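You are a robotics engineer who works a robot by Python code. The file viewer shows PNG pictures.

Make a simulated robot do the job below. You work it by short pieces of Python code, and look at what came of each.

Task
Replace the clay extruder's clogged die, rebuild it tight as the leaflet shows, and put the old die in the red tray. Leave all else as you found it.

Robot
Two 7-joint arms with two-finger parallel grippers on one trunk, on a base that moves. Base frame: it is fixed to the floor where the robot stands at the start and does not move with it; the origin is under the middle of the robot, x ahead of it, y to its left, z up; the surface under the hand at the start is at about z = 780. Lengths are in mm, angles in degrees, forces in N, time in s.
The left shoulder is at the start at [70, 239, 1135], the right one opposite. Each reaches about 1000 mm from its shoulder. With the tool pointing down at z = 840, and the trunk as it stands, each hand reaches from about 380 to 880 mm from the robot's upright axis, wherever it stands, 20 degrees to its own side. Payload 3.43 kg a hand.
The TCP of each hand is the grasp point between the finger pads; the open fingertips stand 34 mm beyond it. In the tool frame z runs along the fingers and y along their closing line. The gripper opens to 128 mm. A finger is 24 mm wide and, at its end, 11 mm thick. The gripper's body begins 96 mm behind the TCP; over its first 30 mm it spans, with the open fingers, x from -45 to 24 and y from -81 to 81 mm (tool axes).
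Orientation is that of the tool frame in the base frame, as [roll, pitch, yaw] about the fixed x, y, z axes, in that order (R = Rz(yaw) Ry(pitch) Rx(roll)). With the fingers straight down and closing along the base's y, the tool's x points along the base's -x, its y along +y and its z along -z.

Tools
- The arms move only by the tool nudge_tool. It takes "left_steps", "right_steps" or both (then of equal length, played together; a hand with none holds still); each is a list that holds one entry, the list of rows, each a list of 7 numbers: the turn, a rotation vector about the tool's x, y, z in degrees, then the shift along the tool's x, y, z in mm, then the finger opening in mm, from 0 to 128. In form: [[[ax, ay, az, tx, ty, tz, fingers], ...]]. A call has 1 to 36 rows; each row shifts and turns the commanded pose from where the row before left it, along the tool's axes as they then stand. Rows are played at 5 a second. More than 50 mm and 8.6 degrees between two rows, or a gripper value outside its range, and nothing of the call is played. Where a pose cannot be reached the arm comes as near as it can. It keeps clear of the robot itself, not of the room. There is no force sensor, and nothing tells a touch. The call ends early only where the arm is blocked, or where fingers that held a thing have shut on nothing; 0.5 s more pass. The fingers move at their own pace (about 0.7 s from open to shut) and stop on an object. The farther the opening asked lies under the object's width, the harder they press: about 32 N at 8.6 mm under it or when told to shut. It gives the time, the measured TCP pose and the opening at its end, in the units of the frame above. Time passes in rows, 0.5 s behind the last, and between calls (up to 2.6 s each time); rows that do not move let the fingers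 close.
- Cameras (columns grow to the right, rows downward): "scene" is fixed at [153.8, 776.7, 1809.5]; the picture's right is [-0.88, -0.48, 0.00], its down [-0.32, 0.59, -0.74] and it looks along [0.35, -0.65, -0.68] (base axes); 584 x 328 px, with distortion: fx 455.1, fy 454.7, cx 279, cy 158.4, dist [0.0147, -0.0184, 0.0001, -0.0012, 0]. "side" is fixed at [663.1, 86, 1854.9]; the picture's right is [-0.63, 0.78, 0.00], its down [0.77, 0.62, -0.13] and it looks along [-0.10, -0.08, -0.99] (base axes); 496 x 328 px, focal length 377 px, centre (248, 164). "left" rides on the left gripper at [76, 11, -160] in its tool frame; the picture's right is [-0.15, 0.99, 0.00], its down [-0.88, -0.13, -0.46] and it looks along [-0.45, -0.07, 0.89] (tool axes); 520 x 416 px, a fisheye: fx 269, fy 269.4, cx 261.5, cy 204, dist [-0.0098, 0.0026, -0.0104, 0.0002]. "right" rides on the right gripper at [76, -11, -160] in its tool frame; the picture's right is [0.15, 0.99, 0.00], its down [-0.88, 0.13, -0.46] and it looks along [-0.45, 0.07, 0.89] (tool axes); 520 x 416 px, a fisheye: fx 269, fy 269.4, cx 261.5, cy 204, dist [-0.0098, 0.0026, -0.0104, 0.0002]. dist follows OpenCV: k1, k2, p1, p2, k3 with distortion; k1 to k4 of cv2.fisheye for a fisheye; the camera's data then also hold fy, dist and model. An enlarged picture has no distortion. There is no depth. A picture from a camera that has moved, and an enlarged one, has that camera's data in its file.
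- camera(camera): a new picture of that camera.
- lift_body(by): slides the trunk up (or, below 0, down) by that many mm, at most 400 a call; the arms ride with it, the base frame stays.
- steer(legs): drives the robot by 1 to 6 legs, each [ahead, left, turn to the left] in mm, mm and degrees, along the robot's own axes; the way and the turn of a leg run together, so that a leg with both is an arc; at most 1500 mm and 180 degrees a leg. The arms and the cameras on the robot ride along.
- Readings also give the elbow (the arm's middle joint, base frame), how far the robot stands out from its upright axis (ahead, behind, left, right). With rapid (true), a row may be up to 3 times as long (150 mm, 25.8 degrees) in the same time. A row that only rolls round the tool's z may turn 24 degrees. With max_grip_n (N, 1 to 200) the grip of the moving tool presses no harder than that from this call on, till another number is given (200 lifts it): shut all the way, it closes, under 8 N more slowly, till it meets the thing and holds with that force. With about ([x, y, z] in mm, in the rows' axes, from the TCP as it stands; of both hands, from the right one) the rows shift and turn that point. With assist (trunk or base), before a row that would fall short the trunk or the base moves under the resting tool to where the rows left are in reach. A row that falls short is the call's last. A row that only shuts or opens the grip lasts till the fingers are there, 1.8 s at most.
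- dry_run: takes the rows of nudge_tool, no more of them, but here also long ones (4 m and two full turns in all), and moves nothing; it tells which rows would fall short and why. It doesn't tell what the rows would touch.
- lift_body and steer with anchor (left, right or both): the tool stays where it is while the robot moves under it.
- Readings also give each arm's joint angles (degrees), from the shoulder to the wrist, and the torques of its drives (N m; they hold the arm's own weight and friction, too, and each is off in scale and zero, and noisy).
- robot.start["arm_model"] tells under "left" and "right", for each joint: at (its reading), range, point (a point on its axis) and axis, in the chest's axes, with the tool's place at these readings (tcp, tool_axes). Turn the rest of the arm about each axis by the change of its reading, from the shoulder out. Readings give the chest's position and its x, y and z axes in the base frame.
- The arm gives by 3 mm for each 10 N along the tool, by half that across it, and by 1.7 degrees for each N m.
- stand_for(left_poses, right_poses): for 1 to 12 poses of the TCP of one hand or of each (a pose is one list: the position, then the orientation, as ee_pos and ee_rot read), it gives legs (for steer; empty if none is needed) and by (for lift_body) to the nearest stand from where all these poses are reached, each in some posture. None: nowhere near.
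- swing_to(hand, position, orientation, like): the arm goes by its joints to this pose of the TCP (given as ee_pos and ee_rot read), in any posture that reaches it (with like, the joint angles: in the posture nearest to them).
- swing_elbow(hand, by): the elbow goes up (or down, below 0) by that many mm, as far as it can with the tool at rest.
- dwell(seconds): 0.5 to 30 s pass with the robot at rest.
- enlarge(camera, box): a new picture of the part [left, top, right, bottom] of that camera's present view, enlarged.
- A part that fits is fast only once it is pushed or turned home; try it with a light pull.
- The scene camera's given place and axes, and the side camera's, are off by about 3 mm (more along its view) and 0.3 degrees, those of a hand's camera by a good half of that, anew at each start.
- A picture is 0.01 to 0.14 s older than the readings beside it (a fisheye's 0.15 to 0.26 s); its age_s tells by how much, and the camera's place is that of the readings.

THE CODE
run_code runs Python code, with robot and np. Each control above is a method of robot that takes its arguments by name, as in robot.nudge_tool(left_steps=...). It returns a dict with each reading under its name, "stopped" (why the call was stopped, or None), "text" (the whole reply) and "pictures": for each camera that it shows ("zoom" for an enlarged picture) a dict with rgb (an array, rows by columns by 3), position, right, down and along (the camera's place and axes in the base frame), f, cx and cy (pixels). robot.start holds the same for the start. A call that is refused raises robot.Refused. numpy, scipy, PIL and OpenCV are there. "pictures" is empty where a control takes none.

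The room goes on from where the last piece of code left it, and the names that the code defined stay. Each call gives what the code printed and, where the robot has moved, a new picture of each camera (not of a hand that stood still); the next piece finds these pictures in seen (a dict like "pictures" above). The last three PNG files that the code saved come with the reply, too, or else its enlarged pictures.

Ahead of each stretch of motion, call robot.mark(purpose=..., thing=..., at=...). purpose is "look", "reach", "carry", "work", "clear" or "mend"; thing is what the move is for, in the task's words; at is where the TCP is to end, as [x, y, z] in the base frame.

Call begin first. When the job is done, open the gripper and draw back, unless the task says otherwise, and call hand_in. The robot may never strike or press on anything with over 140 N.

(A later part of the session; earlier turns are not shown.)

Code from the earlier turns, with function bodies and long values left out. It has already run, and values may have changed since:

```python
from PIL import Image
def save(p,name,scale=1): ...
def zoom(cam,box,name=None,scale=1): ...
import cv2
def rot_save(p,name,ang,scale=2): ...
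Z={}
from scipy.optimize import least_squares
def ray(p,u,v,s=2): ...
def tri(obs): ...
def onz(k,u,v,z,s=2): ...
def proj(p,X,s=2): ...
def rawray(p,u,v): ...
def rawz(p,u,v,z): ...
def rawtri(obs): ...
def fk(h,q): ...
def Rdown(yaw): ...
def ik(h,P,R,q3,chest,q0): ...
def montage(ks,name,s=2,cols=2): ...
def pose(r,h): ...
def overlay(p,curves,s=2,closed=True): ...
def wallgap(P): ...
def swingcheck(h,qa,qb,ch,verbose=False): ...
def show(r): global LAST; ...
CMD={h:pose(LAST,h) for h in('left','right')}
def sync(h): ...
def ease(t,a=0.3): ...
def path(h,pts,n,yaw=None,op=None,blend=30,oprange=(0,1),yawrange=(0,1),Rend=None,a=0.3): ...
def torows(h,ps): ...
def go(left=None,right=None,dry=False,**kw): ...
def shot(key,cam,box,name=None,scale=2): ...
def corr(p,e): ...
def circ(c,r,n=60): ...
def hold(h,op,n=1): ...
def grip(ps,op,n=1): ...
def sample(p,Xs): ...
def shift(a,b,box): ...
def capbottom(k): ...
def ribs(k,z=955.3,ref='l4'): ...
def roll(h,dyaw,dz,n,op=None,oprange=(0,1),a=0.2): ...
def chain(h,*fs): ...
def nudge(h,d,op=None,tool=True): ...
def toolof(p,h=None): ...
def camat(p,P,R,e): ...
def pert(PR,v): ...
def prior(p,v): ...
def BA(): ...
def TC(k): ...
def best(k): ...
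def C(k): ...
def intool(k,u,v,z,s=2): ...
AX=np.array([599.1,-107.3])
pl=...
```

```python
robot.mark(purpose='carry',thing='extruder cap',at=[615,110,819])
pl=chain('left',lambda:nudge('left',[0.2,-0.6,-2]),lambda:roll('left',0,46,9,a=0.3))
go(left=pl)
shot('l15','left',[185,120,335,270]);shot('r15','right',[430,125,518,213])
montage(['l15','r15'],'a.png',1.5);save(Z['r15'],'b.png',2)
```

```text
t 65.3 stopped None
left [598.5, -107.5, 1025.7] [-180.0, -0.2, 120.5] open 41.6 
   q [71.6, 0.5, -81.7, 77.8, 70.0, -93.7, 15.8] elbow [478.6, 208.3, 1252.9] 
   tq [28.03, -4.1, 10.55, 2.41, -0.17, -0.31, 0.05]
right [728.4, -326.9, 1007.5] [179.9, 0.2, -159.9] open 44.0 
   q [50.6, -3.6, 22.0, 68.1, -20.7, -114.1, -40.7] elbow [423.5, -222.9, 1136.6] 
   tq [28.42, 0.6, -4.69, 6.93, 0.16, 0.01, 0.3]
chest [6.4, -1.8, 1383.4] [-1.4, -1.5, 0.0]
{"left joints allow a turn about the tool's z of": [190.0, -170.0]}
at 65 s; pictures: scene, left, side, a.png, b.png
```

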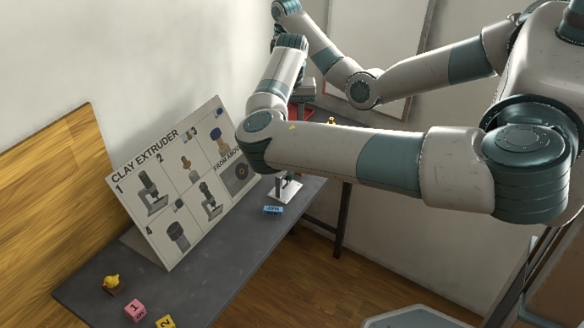

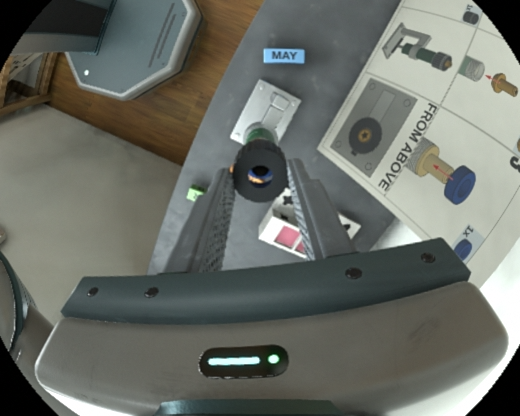

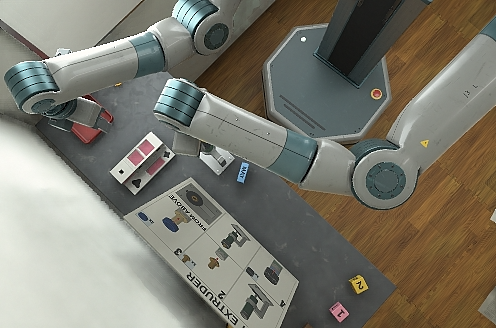

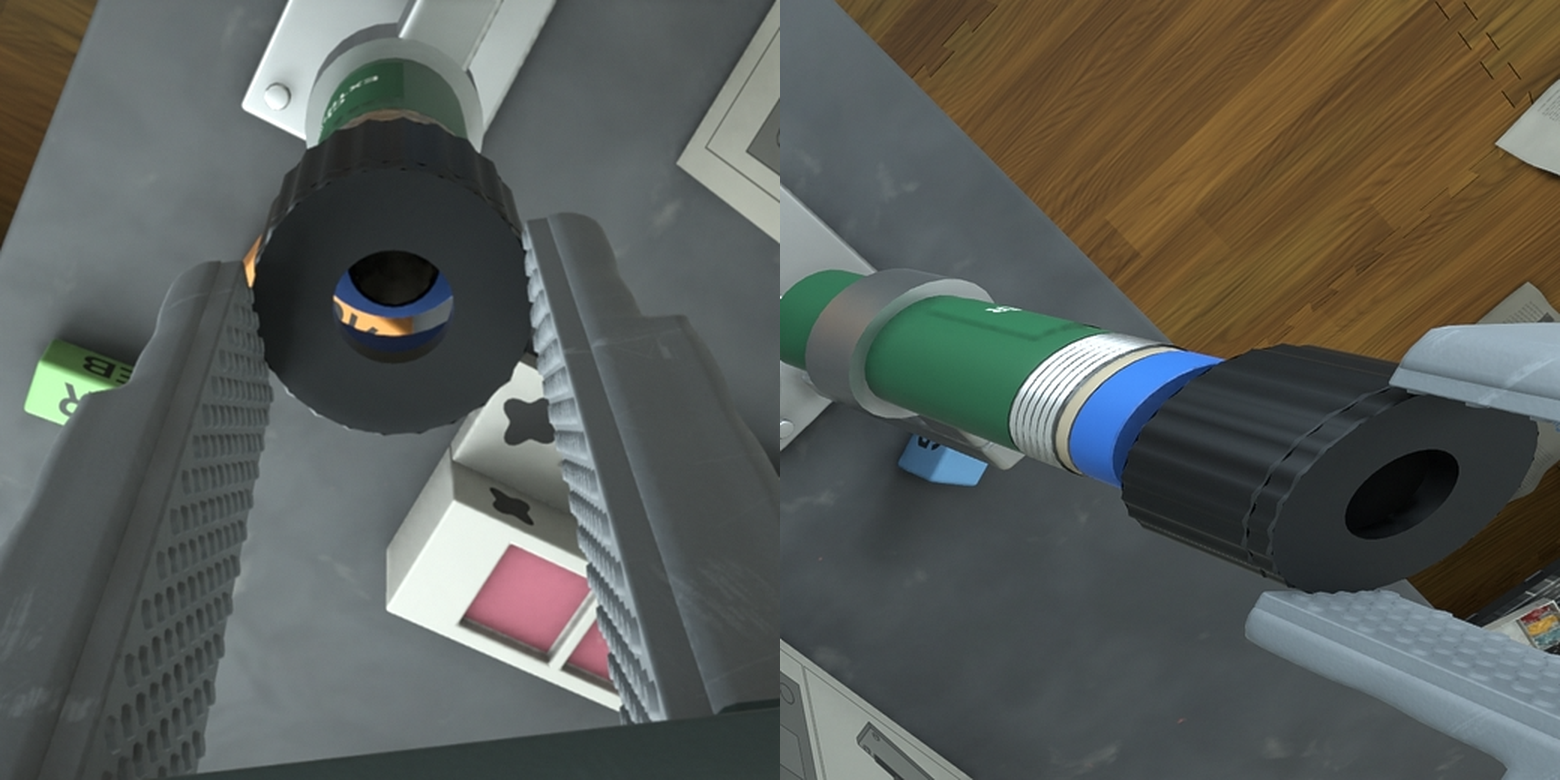

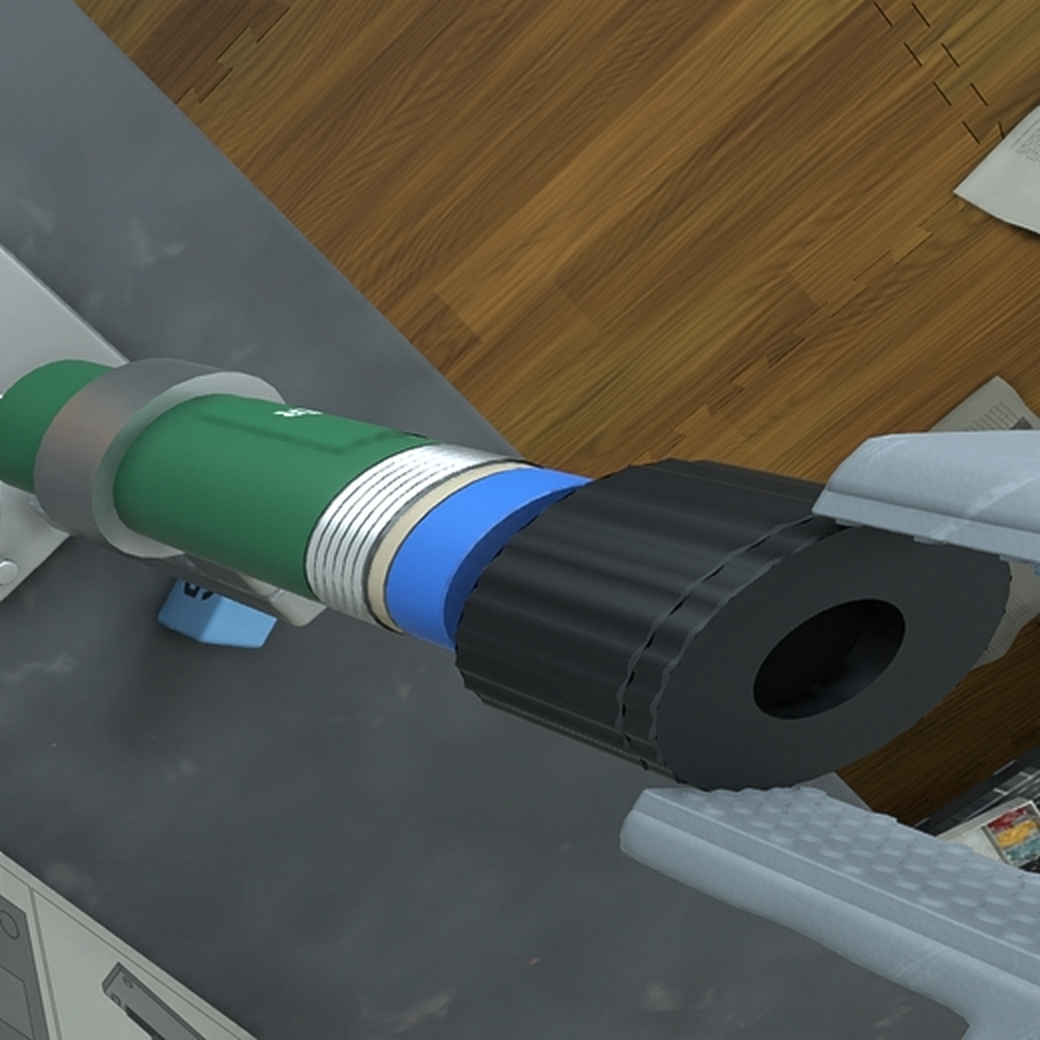

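```python
def RC(k):
    s=shift(Z['r4'],Z[k],(10,170,120,290));p=dict(C('r4'));p['rgb']=Z[k]['rgb'];p['cx']+=s[0];p['cy']+=s[1];return p
c,res=tri([(C('l15'),524,408),(RC('r15'),828,658)]);print(c,res,best('l15')[0])
print(tri([(C('l14'),526,508),(RC('r14'),(1257-780)/.75,455/.75)]),best('l14')[0])
cs=[circ(c,22),circ(c-[0,0,30],22),circ(c,9)]+[circ([*AX,z],16) for z in(939.5,942,950)]
Image.fromarray(overlay(C('l15'),cs[:3])).save('a.png');Image.fromarray(overlay(RC('r15'),cs)).save('b.png')
shot('l15b','left',[185,120,335,270]);shot('r15b','right',[430,125,518,213]);montage(['l15b','r15b'],'c.png',1.2)
```

```text
[ 599.08 -106.86  991.26] [0.03 0.03] [ 599.68 -107.94 1025.33]
(array([ 600.5 , -108.81,  968.13]), array([0.02, 0.02])) [ 600.26 -108.43  977.56]
at 65 s; pictures: a.png, b.png, c.png
```

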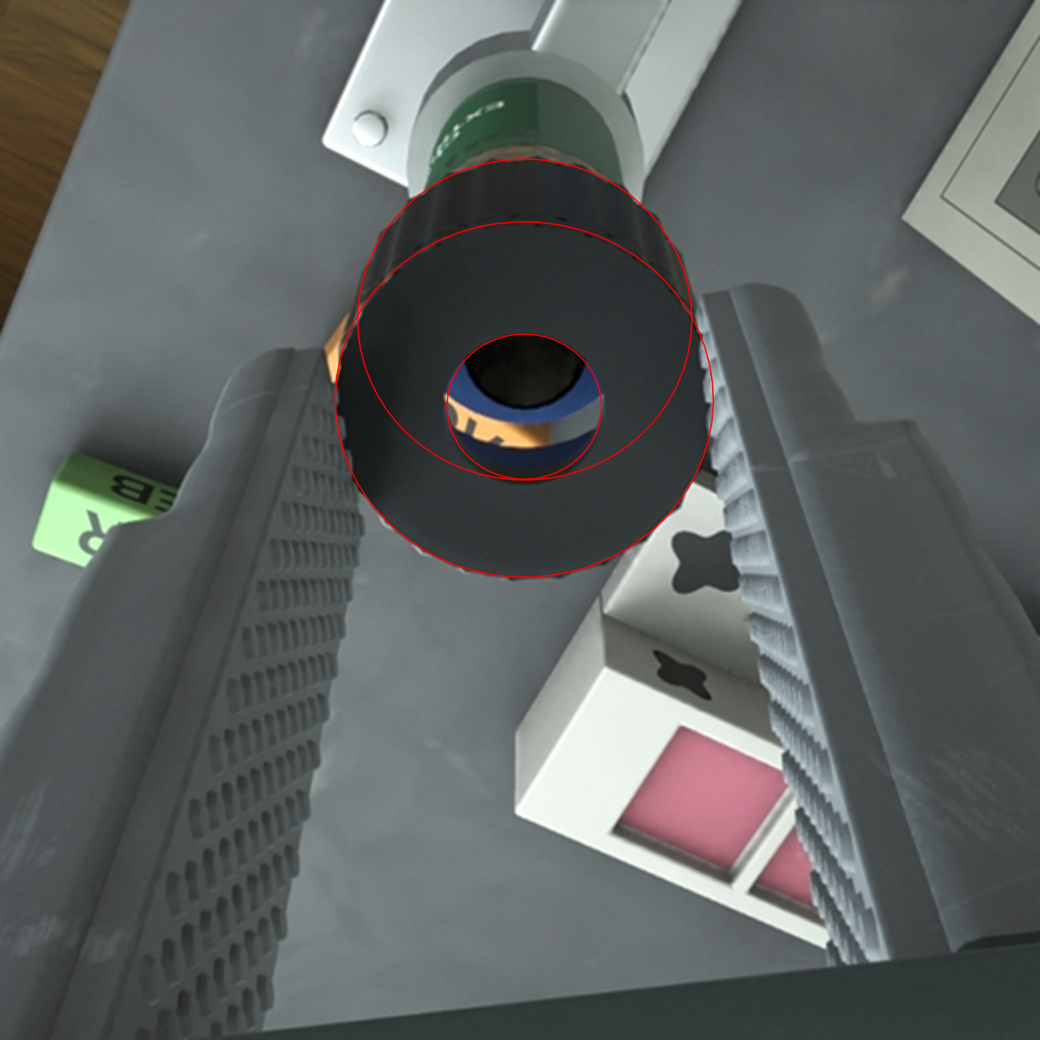

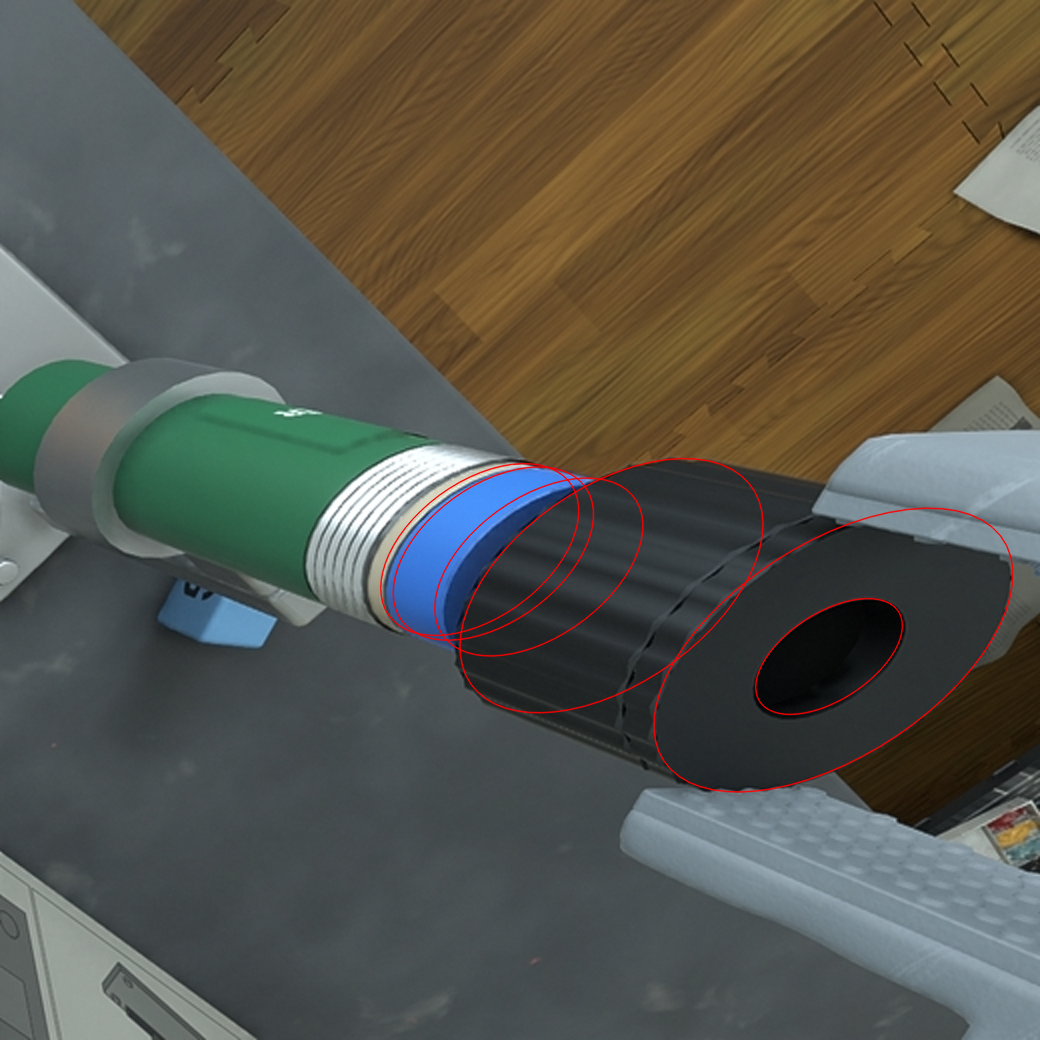

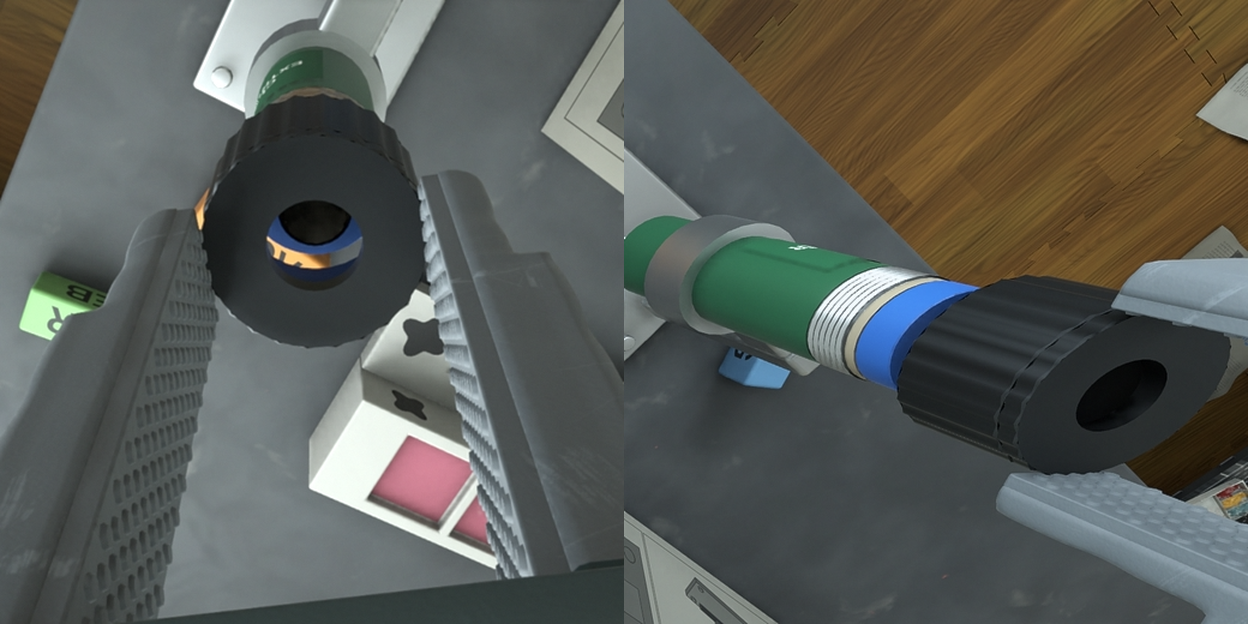

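```python
def crop(im,box,s=3):
    im=Image.fromarray(im).crop(box);return im.resize((im.width*s,im.height*s),Image.BICUBIC)
def gridview(p,box,s,name,gamma=1):
    """box in 2x pixel units"""
    im=(255*(p['rgb']/255.)**gamma).astype('uint8')
    im=cv2.resize(im,None,fx=2*s,fy=2*s,interpolation=cv2.INTER_CUBIC)[box[1]*s:box[3]*s,box[0]*s:box[2]*s]
    Image.fromarray(im).save(name)
gridview(Z['l15'],(420,310,630,500),5,'a.png',0.6)
gridview(Z['r15'],(280,410,680,750),3,'b.png',0.8)
P,R=best('l15');o=41.6/2+.8
fs=[np.array([[12,s*o,34],[-12,s*o,34],[-12,s*o,10],[12,s*o,10]])@R.T+P for s in (1,-1)]
crop(overlay(RC('r15'),fs+[circ(c,22)]),(560,400,1040,900),2).save('c.png')
```

```text
at 65 s; pictures: a.png, b.png, c.png
```

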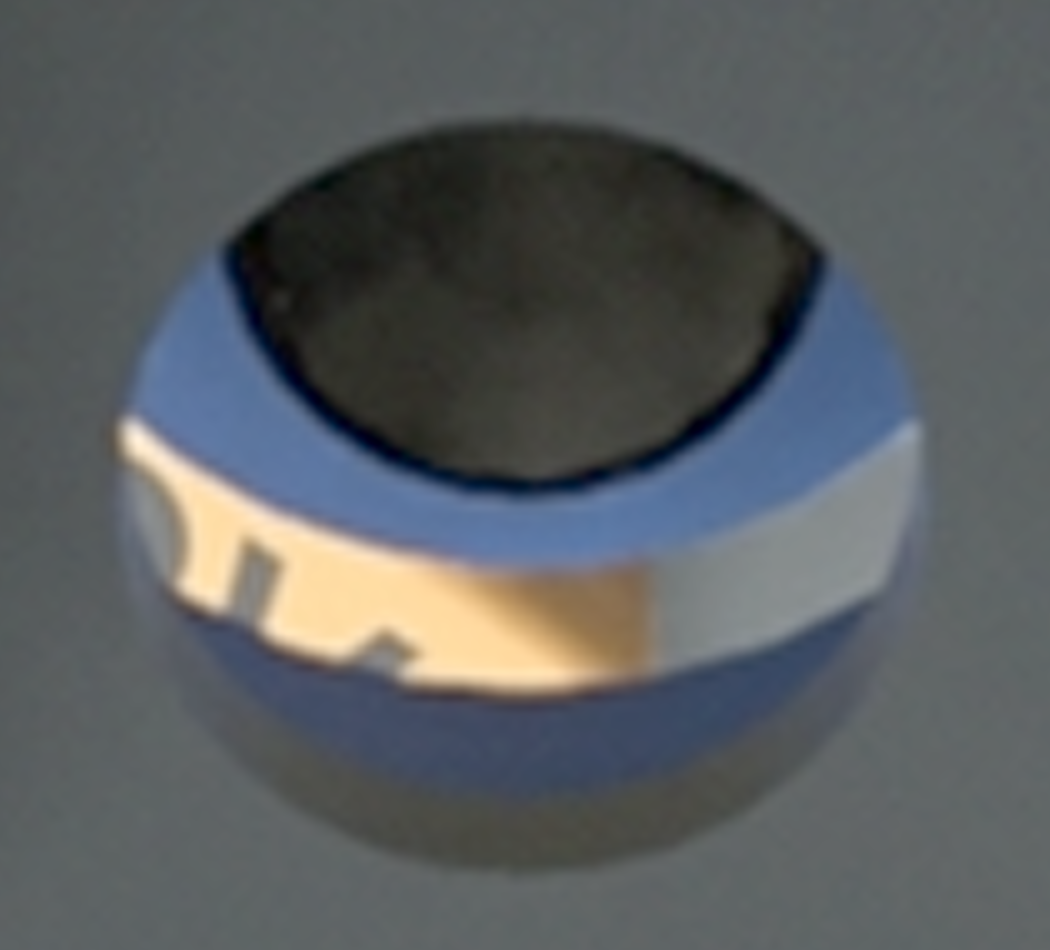

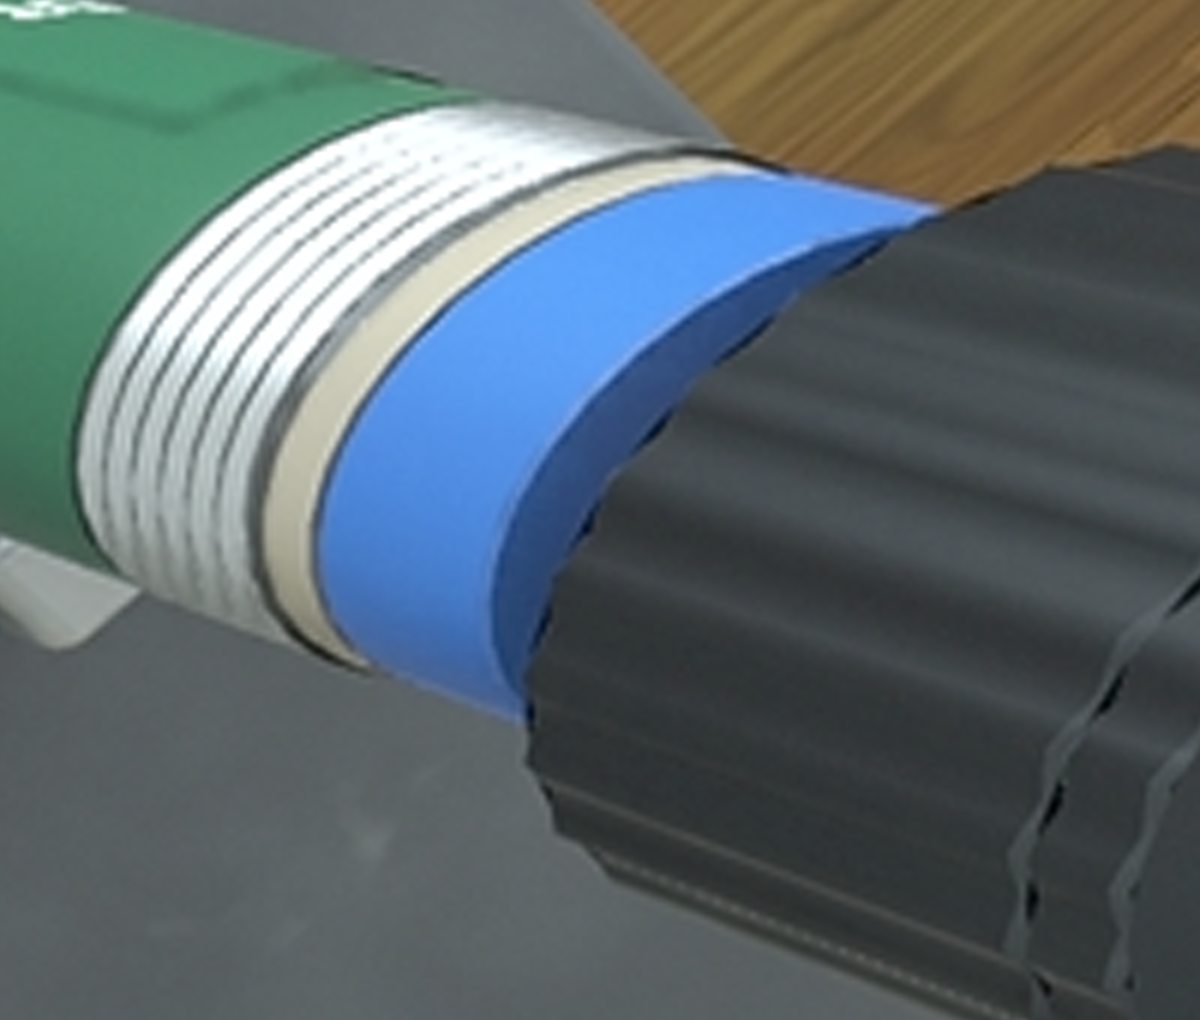

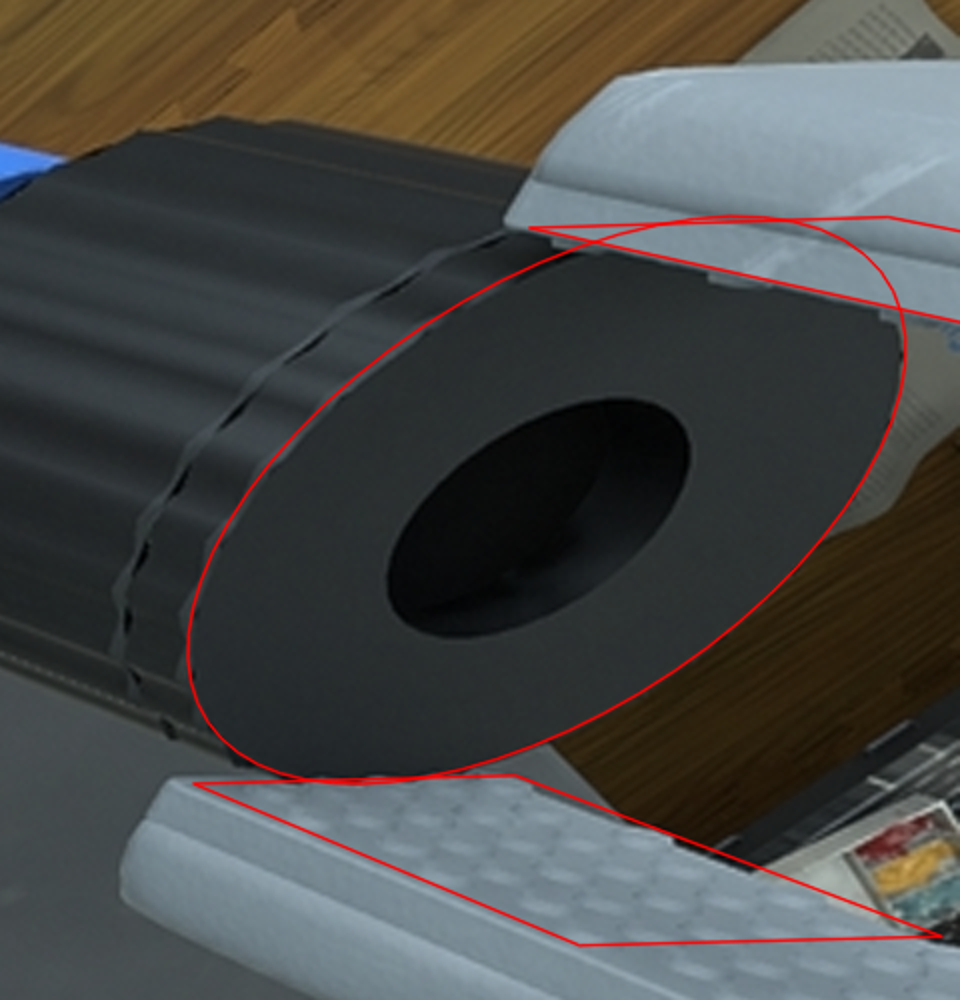

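```python
def fitc(p,uv,z,r=None):
    Q=np.array([onz(p,u,v,z)[:2] for u,v in uv])
    s=least_squares(lambda x:np.linalg.norm(Q-x[:2],axis=1)-(r or x[2]),[*AX,16.])
    return s.x[:2],round(float(r or s.x[2]),2),round(float(np.std(s.fun)),2)
A=lambda pts:[(420+u/5,310+v/5) for u,v in pts];B=lambda pts:[(280+u/3,410+v/3) for u,v in pts]
pr_=RC('r15');pl_=C('l15')
thr=B([(430,108),(340,135),(240,195),(150,280),(90,380),(77,470),(95,545)])
rb=B([(740,174),(640,188),(530,240),(420,332),(340,445),(315,540),(335,625)])
rt=B([(840,238),(740,282),(640,355),(550,450),(497,555),(492,620),(510,690)])
fb=B([(700,155),(600,175),(480,230),(370,315),(290,425),(262,520),(285,605),(330,650)])
for nm,uv,zs in(('thread bottom',thr,(926,927,928)),('flange bottom',fb,(938,939,940)),('ring bottom',rb,(941,942,943)),('ring top',rt,(951,952,953))):
    for z in zs: print(nm,z,fitc(pr_,uv,z))
ring=A([(125,420),(250,500),(400,555),(540,573),(680,553),(820,490),(915,425)])
mouth=A([(170,595),(290,662),(410,692),(530,698),(660,682),(790,640),(880,590)])
tip=A([(222,255),(270,370),(380,465),(525,498),(670,465),(780,370),(828,265)])
print('ring',fitc(pl_,ring,952),fitc(pl_,ring,952,16.5));print('mouth',fitc(pl_,mouth,961.3),fitc(pl_,mouth,961.3,17.5));print('tip',fitc(pl_,tip,966))
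```

```text
thread bottom 926 (array([ 600.  , -109.07]), 16.41, 0.08)
thread bottom 927 (array([ 600.26, -110.14]), 16.34, 0.08)
thread bottom 928 (array([ 600.51, -111.2 ]), 16.27, 0.08)
flange bottom 938 (array([ 599.71, -107.68]), 16.14, 0.15)
flange bottom 939 (array([ 599.98, -108.8 ]), 16.07, 0.15)
flange bottom 940 (array([ 600.25, -109.93]), 16.0, 0.15)
ring bottom 941 (array([ 599.58, -107.56]), 16.01, 0.09)
ring bottom 942 (array([ 599.85, -108.7 ]), 15.94, 0.09)
ring bottom 943 (array([ 600.13, -109.84]), 15.87, 0.09)
ring top 951 (array([ 599.23, -105.93]), 16.17, 0.08)
ring top 952 (array([ 599.52, -107.13]), 16.1, 0.08)
ring top 953 (array([ 599.81, -108.33]), 16.02, 0.08)
ring (array([ 599.66, -108.3 ]), 15.86, 0.07) (array([ 599.39, -107.63]), 16.5, 0.11)
mouth (array([ 599.33, -107.92]), 16.46, 0.06) (array([ 598.88, -106.88]), 17.5, 0.1)
tip (array([ 599.83, -108.59]), 8.01, 0.02)
at 65 s; pictures: none, as the robot has not moved
```

```python
robot.mark(purpose='mend',thing='extruder cap',at=[*AX,999])
pl=chain('left',lambda:nudge('left',[0.45,-0.7,-1.5],tool=False),lambda:roll('left',0,-25,7,a=0.3))
go(left=pl)
shot('l16','left',[185,120,335,270]);shot('r16','right',[430,125,518,213])
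montage(['l16','r16'],'a.png',1.5);print(capbottom('r16'),CMD['left'][0])
```

```text
t 67.3 stopped None
left [598.8, -108.6, 998.1] [180.0, -0.1, 120.4] open 41.7 
   q [69.7, 0.1, -82.7, 76.0, 68.3, -91.8, 14.7] elbow [471.6, 209.9, 1238.5] 
   tq [28.37, -5.66, 10.09, 1.35, -0.06, -0.22, 0.15]
right [728.5, -327.0, 1007.4] [179.9, 0.2, -159.9] open 44.0 
   q [50.6, -3.6, 21.9, 68.1, -20.7, -114.1, -40.7] elbow [423.5, -222.9, 1136.6] 
   tq [28.77, 1.18, -4.54, 7.17, 0.17, 0.0, 0.35]
chest [6.4, -1.8, 1383.4] [-1.4, -1.5, 0.0]
{"left joints allow a turn about the tool's z of": [190.0, -180.0]}
(935.6, array([-0.02, -0.23])) [ 598.1  -108.61  999.1 ]
at 67 s; pictures: scene, left, side, a.png
```

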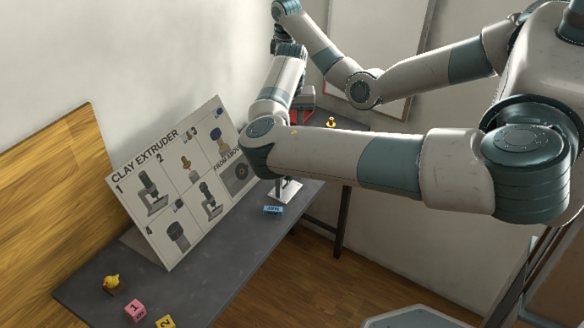

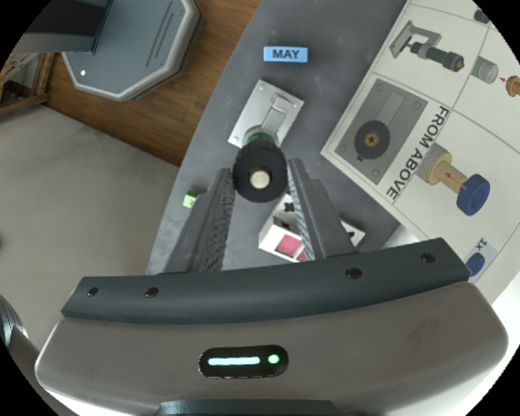

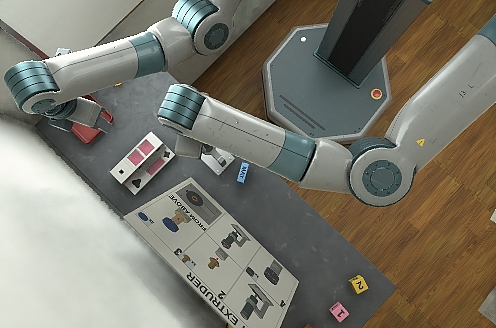

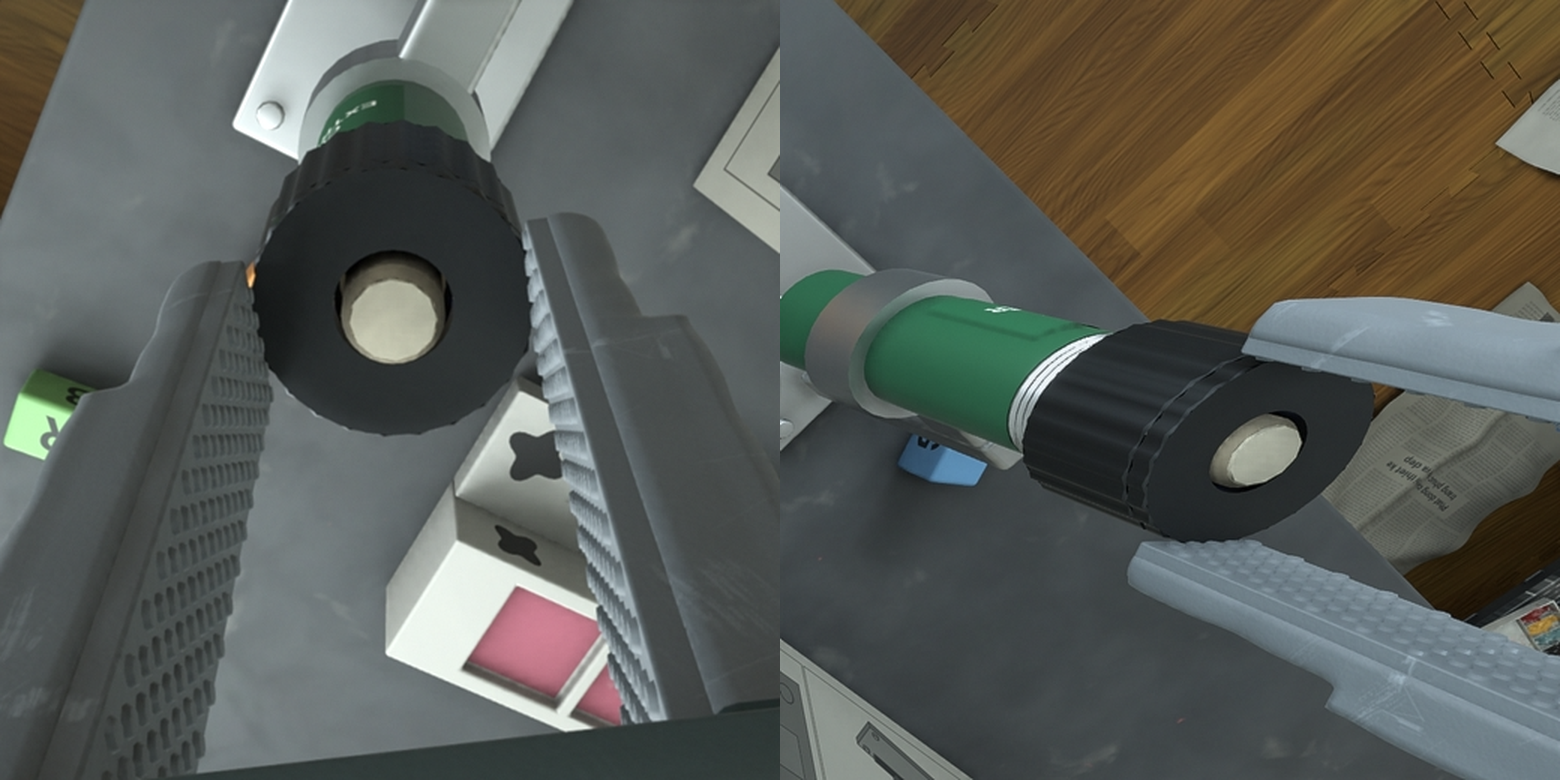

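```python
robot.mark(purpose='mend',thing='extruder cap',at=[*AX,971.5])
pl=chain('left',lambda:nudge('left',[0,0.5,-1.5],tool=False),lambda:hold('left',53),lambda:roll('left',0,-26,4,a=0.3))
go(left=pl)
shot('l17','left',[185,120,335,270],'b.png');shot('r17','right',[430,125,518,213])
montage(['l17','r17'],'a.png',1.5);print(capbottom('r17'),CMD['left'][0])
```

```text
t 69.0 stopped None
left [599.9, -106.6, 971.1] [180.0, -0.4, 121.0] open 52.3 
   q [67.7, -0.1, -83.7, 74.2, 66.7, -89.9, 13.9] elbow [468.4, 204.3, 1225.4] 
   tq [27.17, -5.24, 9.1, 3.81, -0.23, -0.05, 0.11]
right [728.4, -327.0, 1007.5] [179.9, 0.2, -159.9] open 44.0 
   q [50.6, -3.6, 22.0, 68.0, -20.7, -114.1, -40.6] elbow [423.5, -222.9, 1136.6] 
   tq [28.29, 0.94, -4.51, 7.08, 0.17, -0.01, 0.3]
chest [6.3, -1.8, 1383.4] [-1.4, -1.5, 0.0]
{"left joints allow a turn about the tool's z of": [190.0, -180.0]}
(933.67, array([ 0.18, -0.24])) [ 598.1  -108.11  971.6 ]
at 69 s; pictures: scene, left, side, b.png, a.png
```

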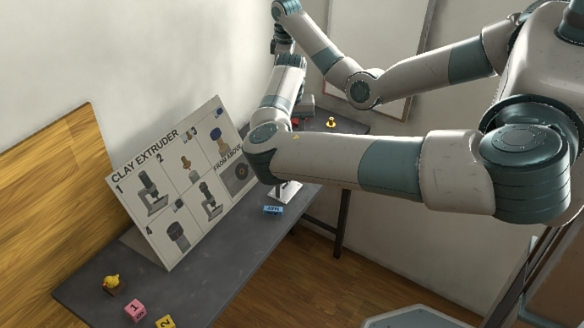

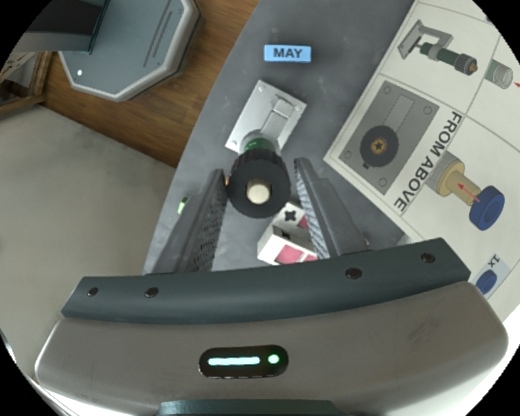

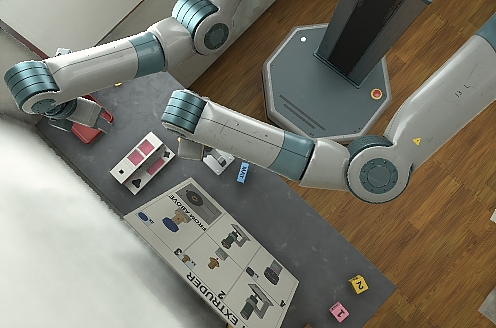

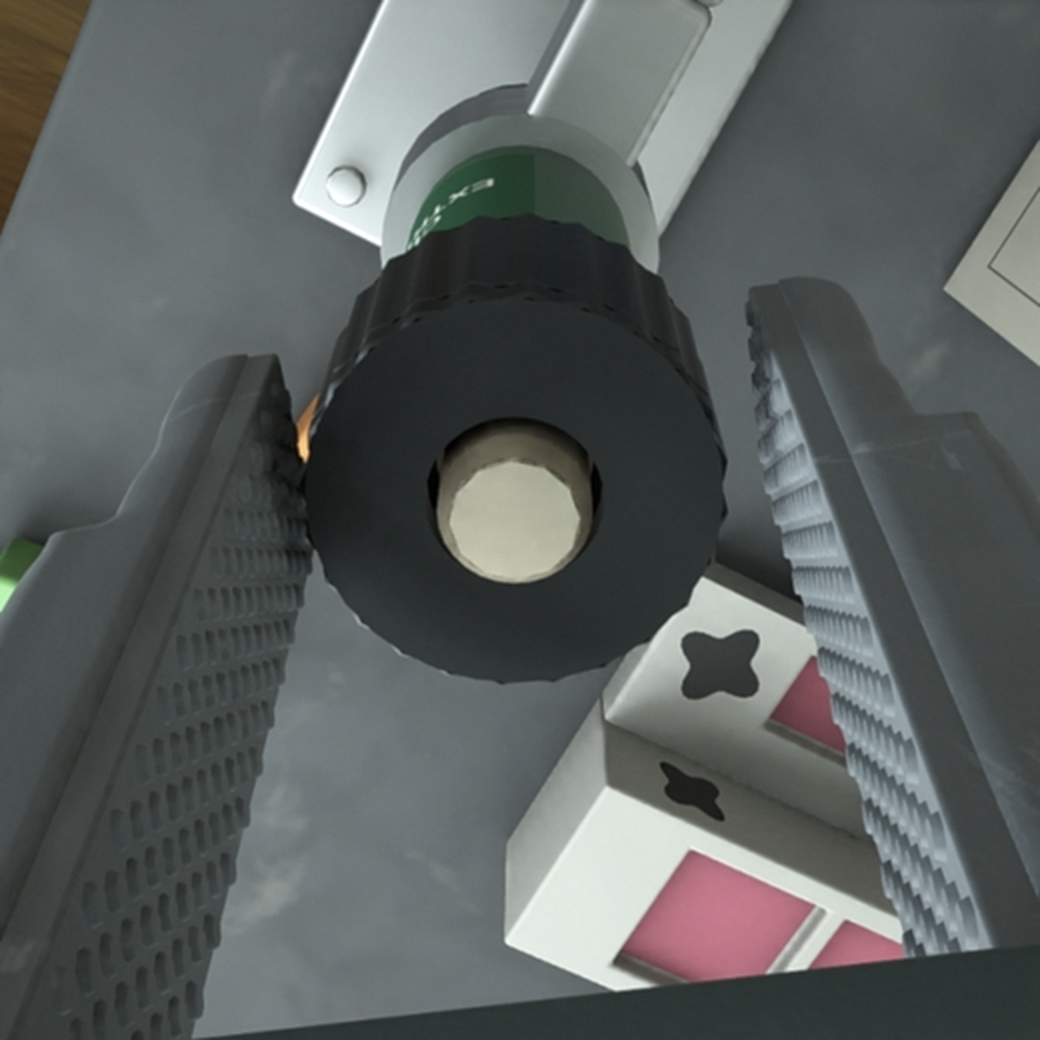

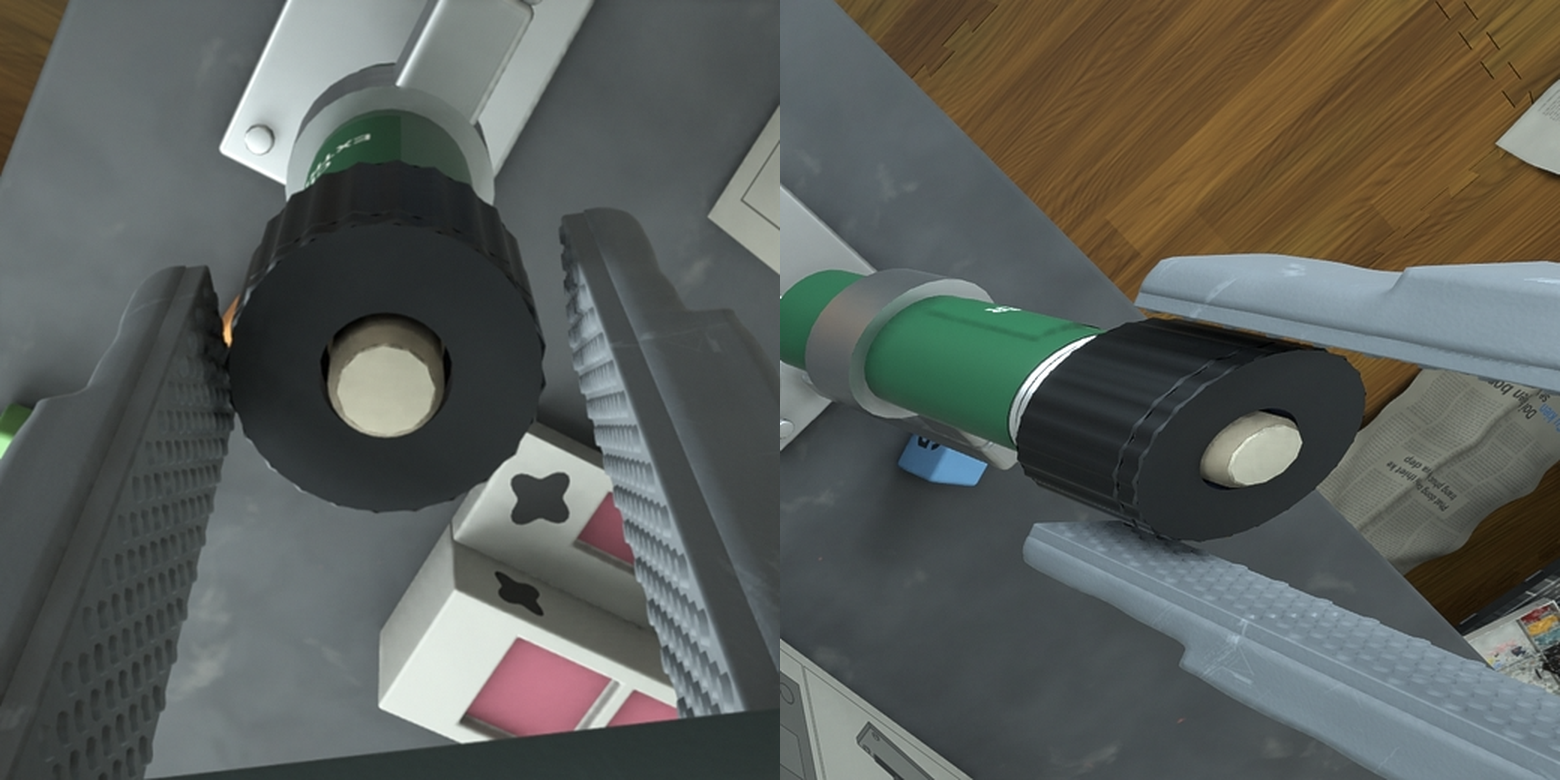

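```python
print(intool('l17',515,500,963.7))
robot.mark(purpose='mend',thing='extruder cap',at=[*AX,981])
pl=chain('left',lambda:nudge('left',[0.4,-1.2,0]),lambda:hold('left',0),lambda:roll('left',25,2,3,a=0.2),lambda:roll('left',40,8,5,a=0.2))
go(left=pl)
shot('l18','left',[185,120,335,270]);shot('r18','right',[430,125,518,213])
montage(['l18','r18'],'a.png',1.5);print(capbottom('r18'),CMD['left'][0])
```

```text
[ 1.25 -0.88  7.88]
t 71.6 stopped None
left [598.6, -107.3, 981.9] [-179.9, 0.0, -174.5] open 42.2 
   q [63.9, -0.5, -76.3, 75.6, 60.9, -95.6, 76.9] elbow [455.4, 205.9, 1202.8] 
   tq [27.42, -7.07, 9.35, 2.7, -0.17, -0.12, 0.1]
right [728.3, -327.0, 1007.7] [179.9, 0.2, -159.9] open 44.0 
   q [50.6, -3.6, 21.9, 68.1, -20.7, -114.2, -40.7] elbow [423.5, -222.9, 1136.6] 
   tq [28.26, 1.43, -4.37, 6.62, 0.13, 0.14, 0.3]
chest [7.0, -1.8, 1383.0] [-1.4, -1.5, 0.0]
{"left joints allow a turn about the tool's z of": [250.0, -120.0]}
(935.57, array([ 0.07, -0.34])) [ 596.87 -108.39  981.6 ]
at 72 s; pictures: scene, left, side, a.png
```

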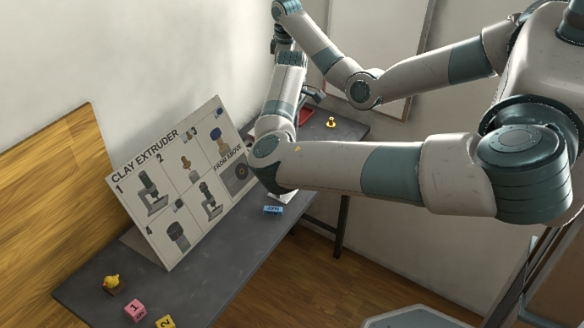

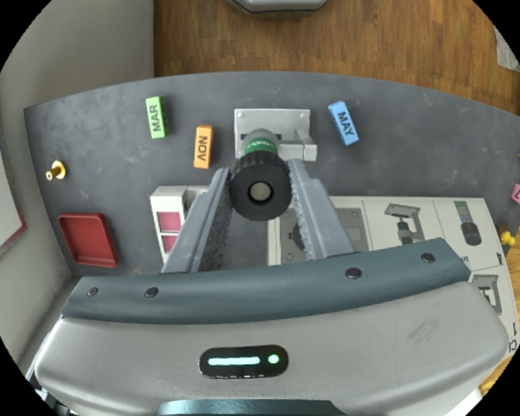

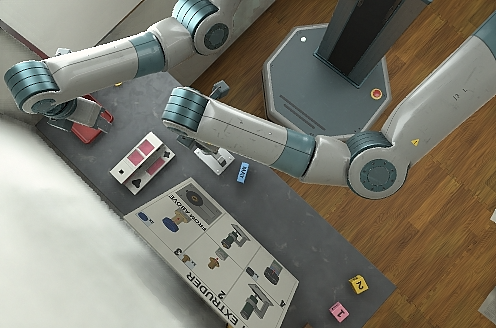

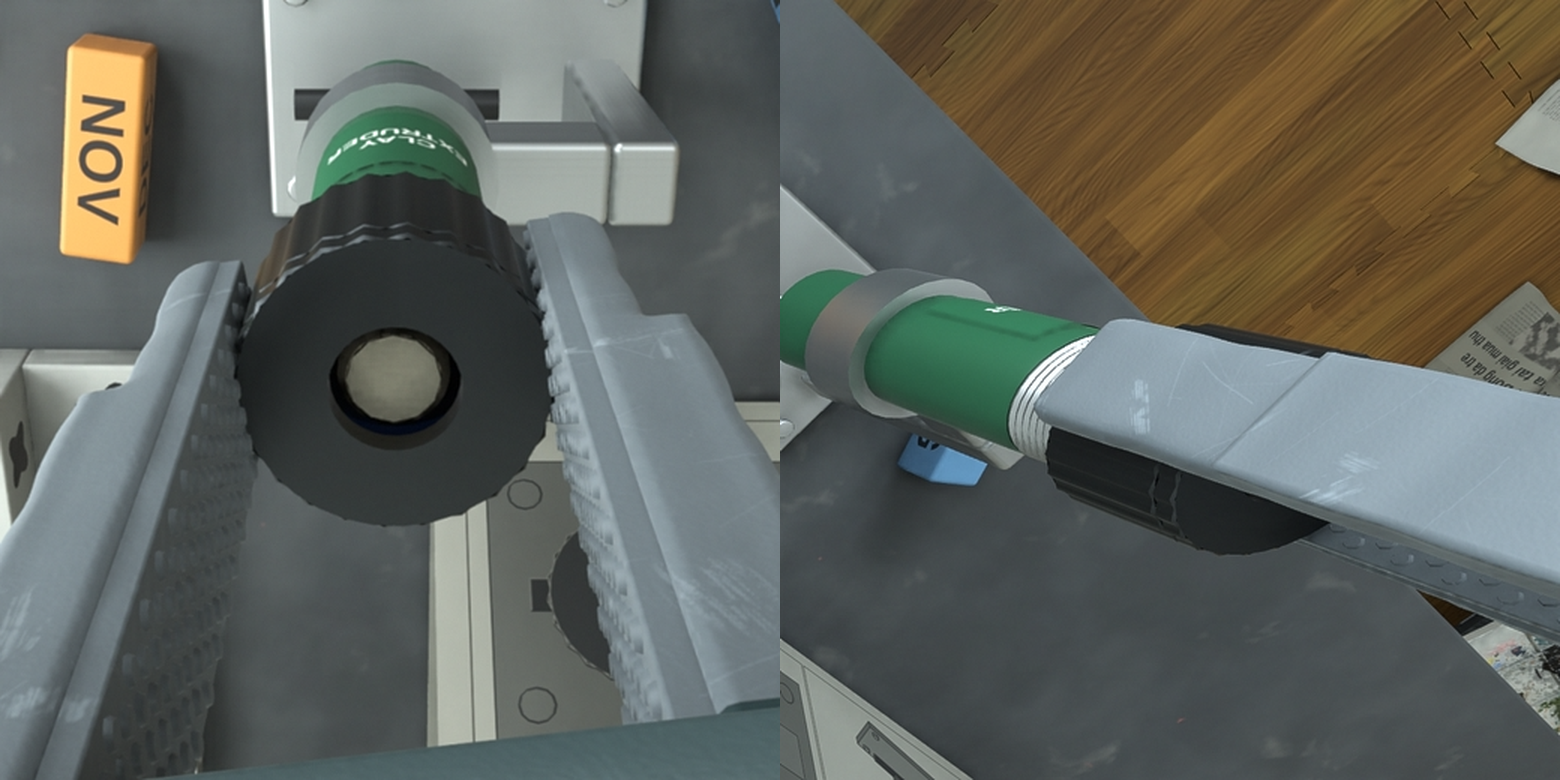

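```python
robot.mark(purpose='carry',thing='extruder cap',at=[615,110,817])
go(left=roll('left',48,15,6,a=0.2))
shot('l19','left',[185,120,335,270]);shot('r19','right',[430,125,518,213])
montage(['l19','r19'],'a.png',1.5);print(CMD['left'][0])
```

```text
Traceback (most recent call last):
  File "code39", line 3, in <module>
    go(left=roll('left',48,15,6,a=0.2))
    ~~^^^^^^^^^^^^^^^^^^^^^^^^^^^^^^^^^
  File "code12", line 42, in go
    r=robot.nudge_tool(**a,**kw)
Refused: row 2 steps farther than a row can; nothing moved
at 72 s; pictures: scene, side
```

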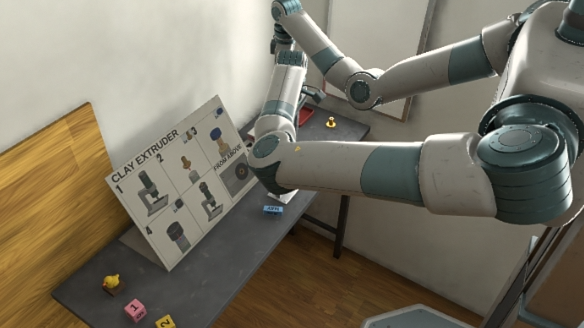

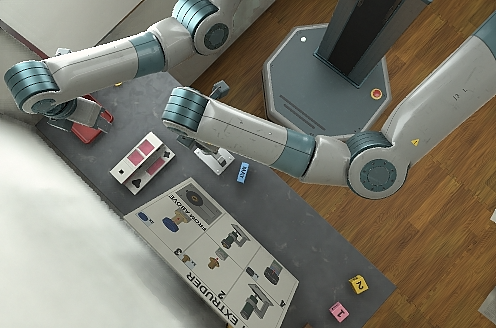

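```python
go(left=roll('left',48,15,7,a=0.15))
shot('l19','left',[185,120,335,270]);shot('r19','right',[430,125,518,213])
montage(['l19','r19'],'a.png',1.5);print(CMD['left'][0])
```

```text
t 73.4 stopped None
left [598.2, -107.2, 997.4] [-179.8, -0.2, -126.4] open 42.2 
   q [60.3, -1.8, -68.5, 76.7, 54.9, -101.8, 122.5] elbow [447.9, 196.3, 1186.3] 
   tq [27.33, -7.57, 8.67, 4.09, -0.14, -0.2, 0.1]
right [728.4, -326.8, 1007.5] [179.9, 0.2, -159.9] open 44.0 
   q [50.6, -3.6, 22.0, 68.0, -20.7, -114.0, -40.6] elbow [423.5, -222.9, 1136.6] 
   tq [28.79, 1.2, -4.6, 6.98, 0.16, 0.1, 0.34]
chest [6.3, -1.3, 1383.5] [-1.4, -1.5, 0.0]
{"left joints allow a turn about the tool's z of": [300.0, -60.0]}
[ 596.87 -108.39  996.6 ]
at 73 s; pictures: scene, left, side, a.png
```

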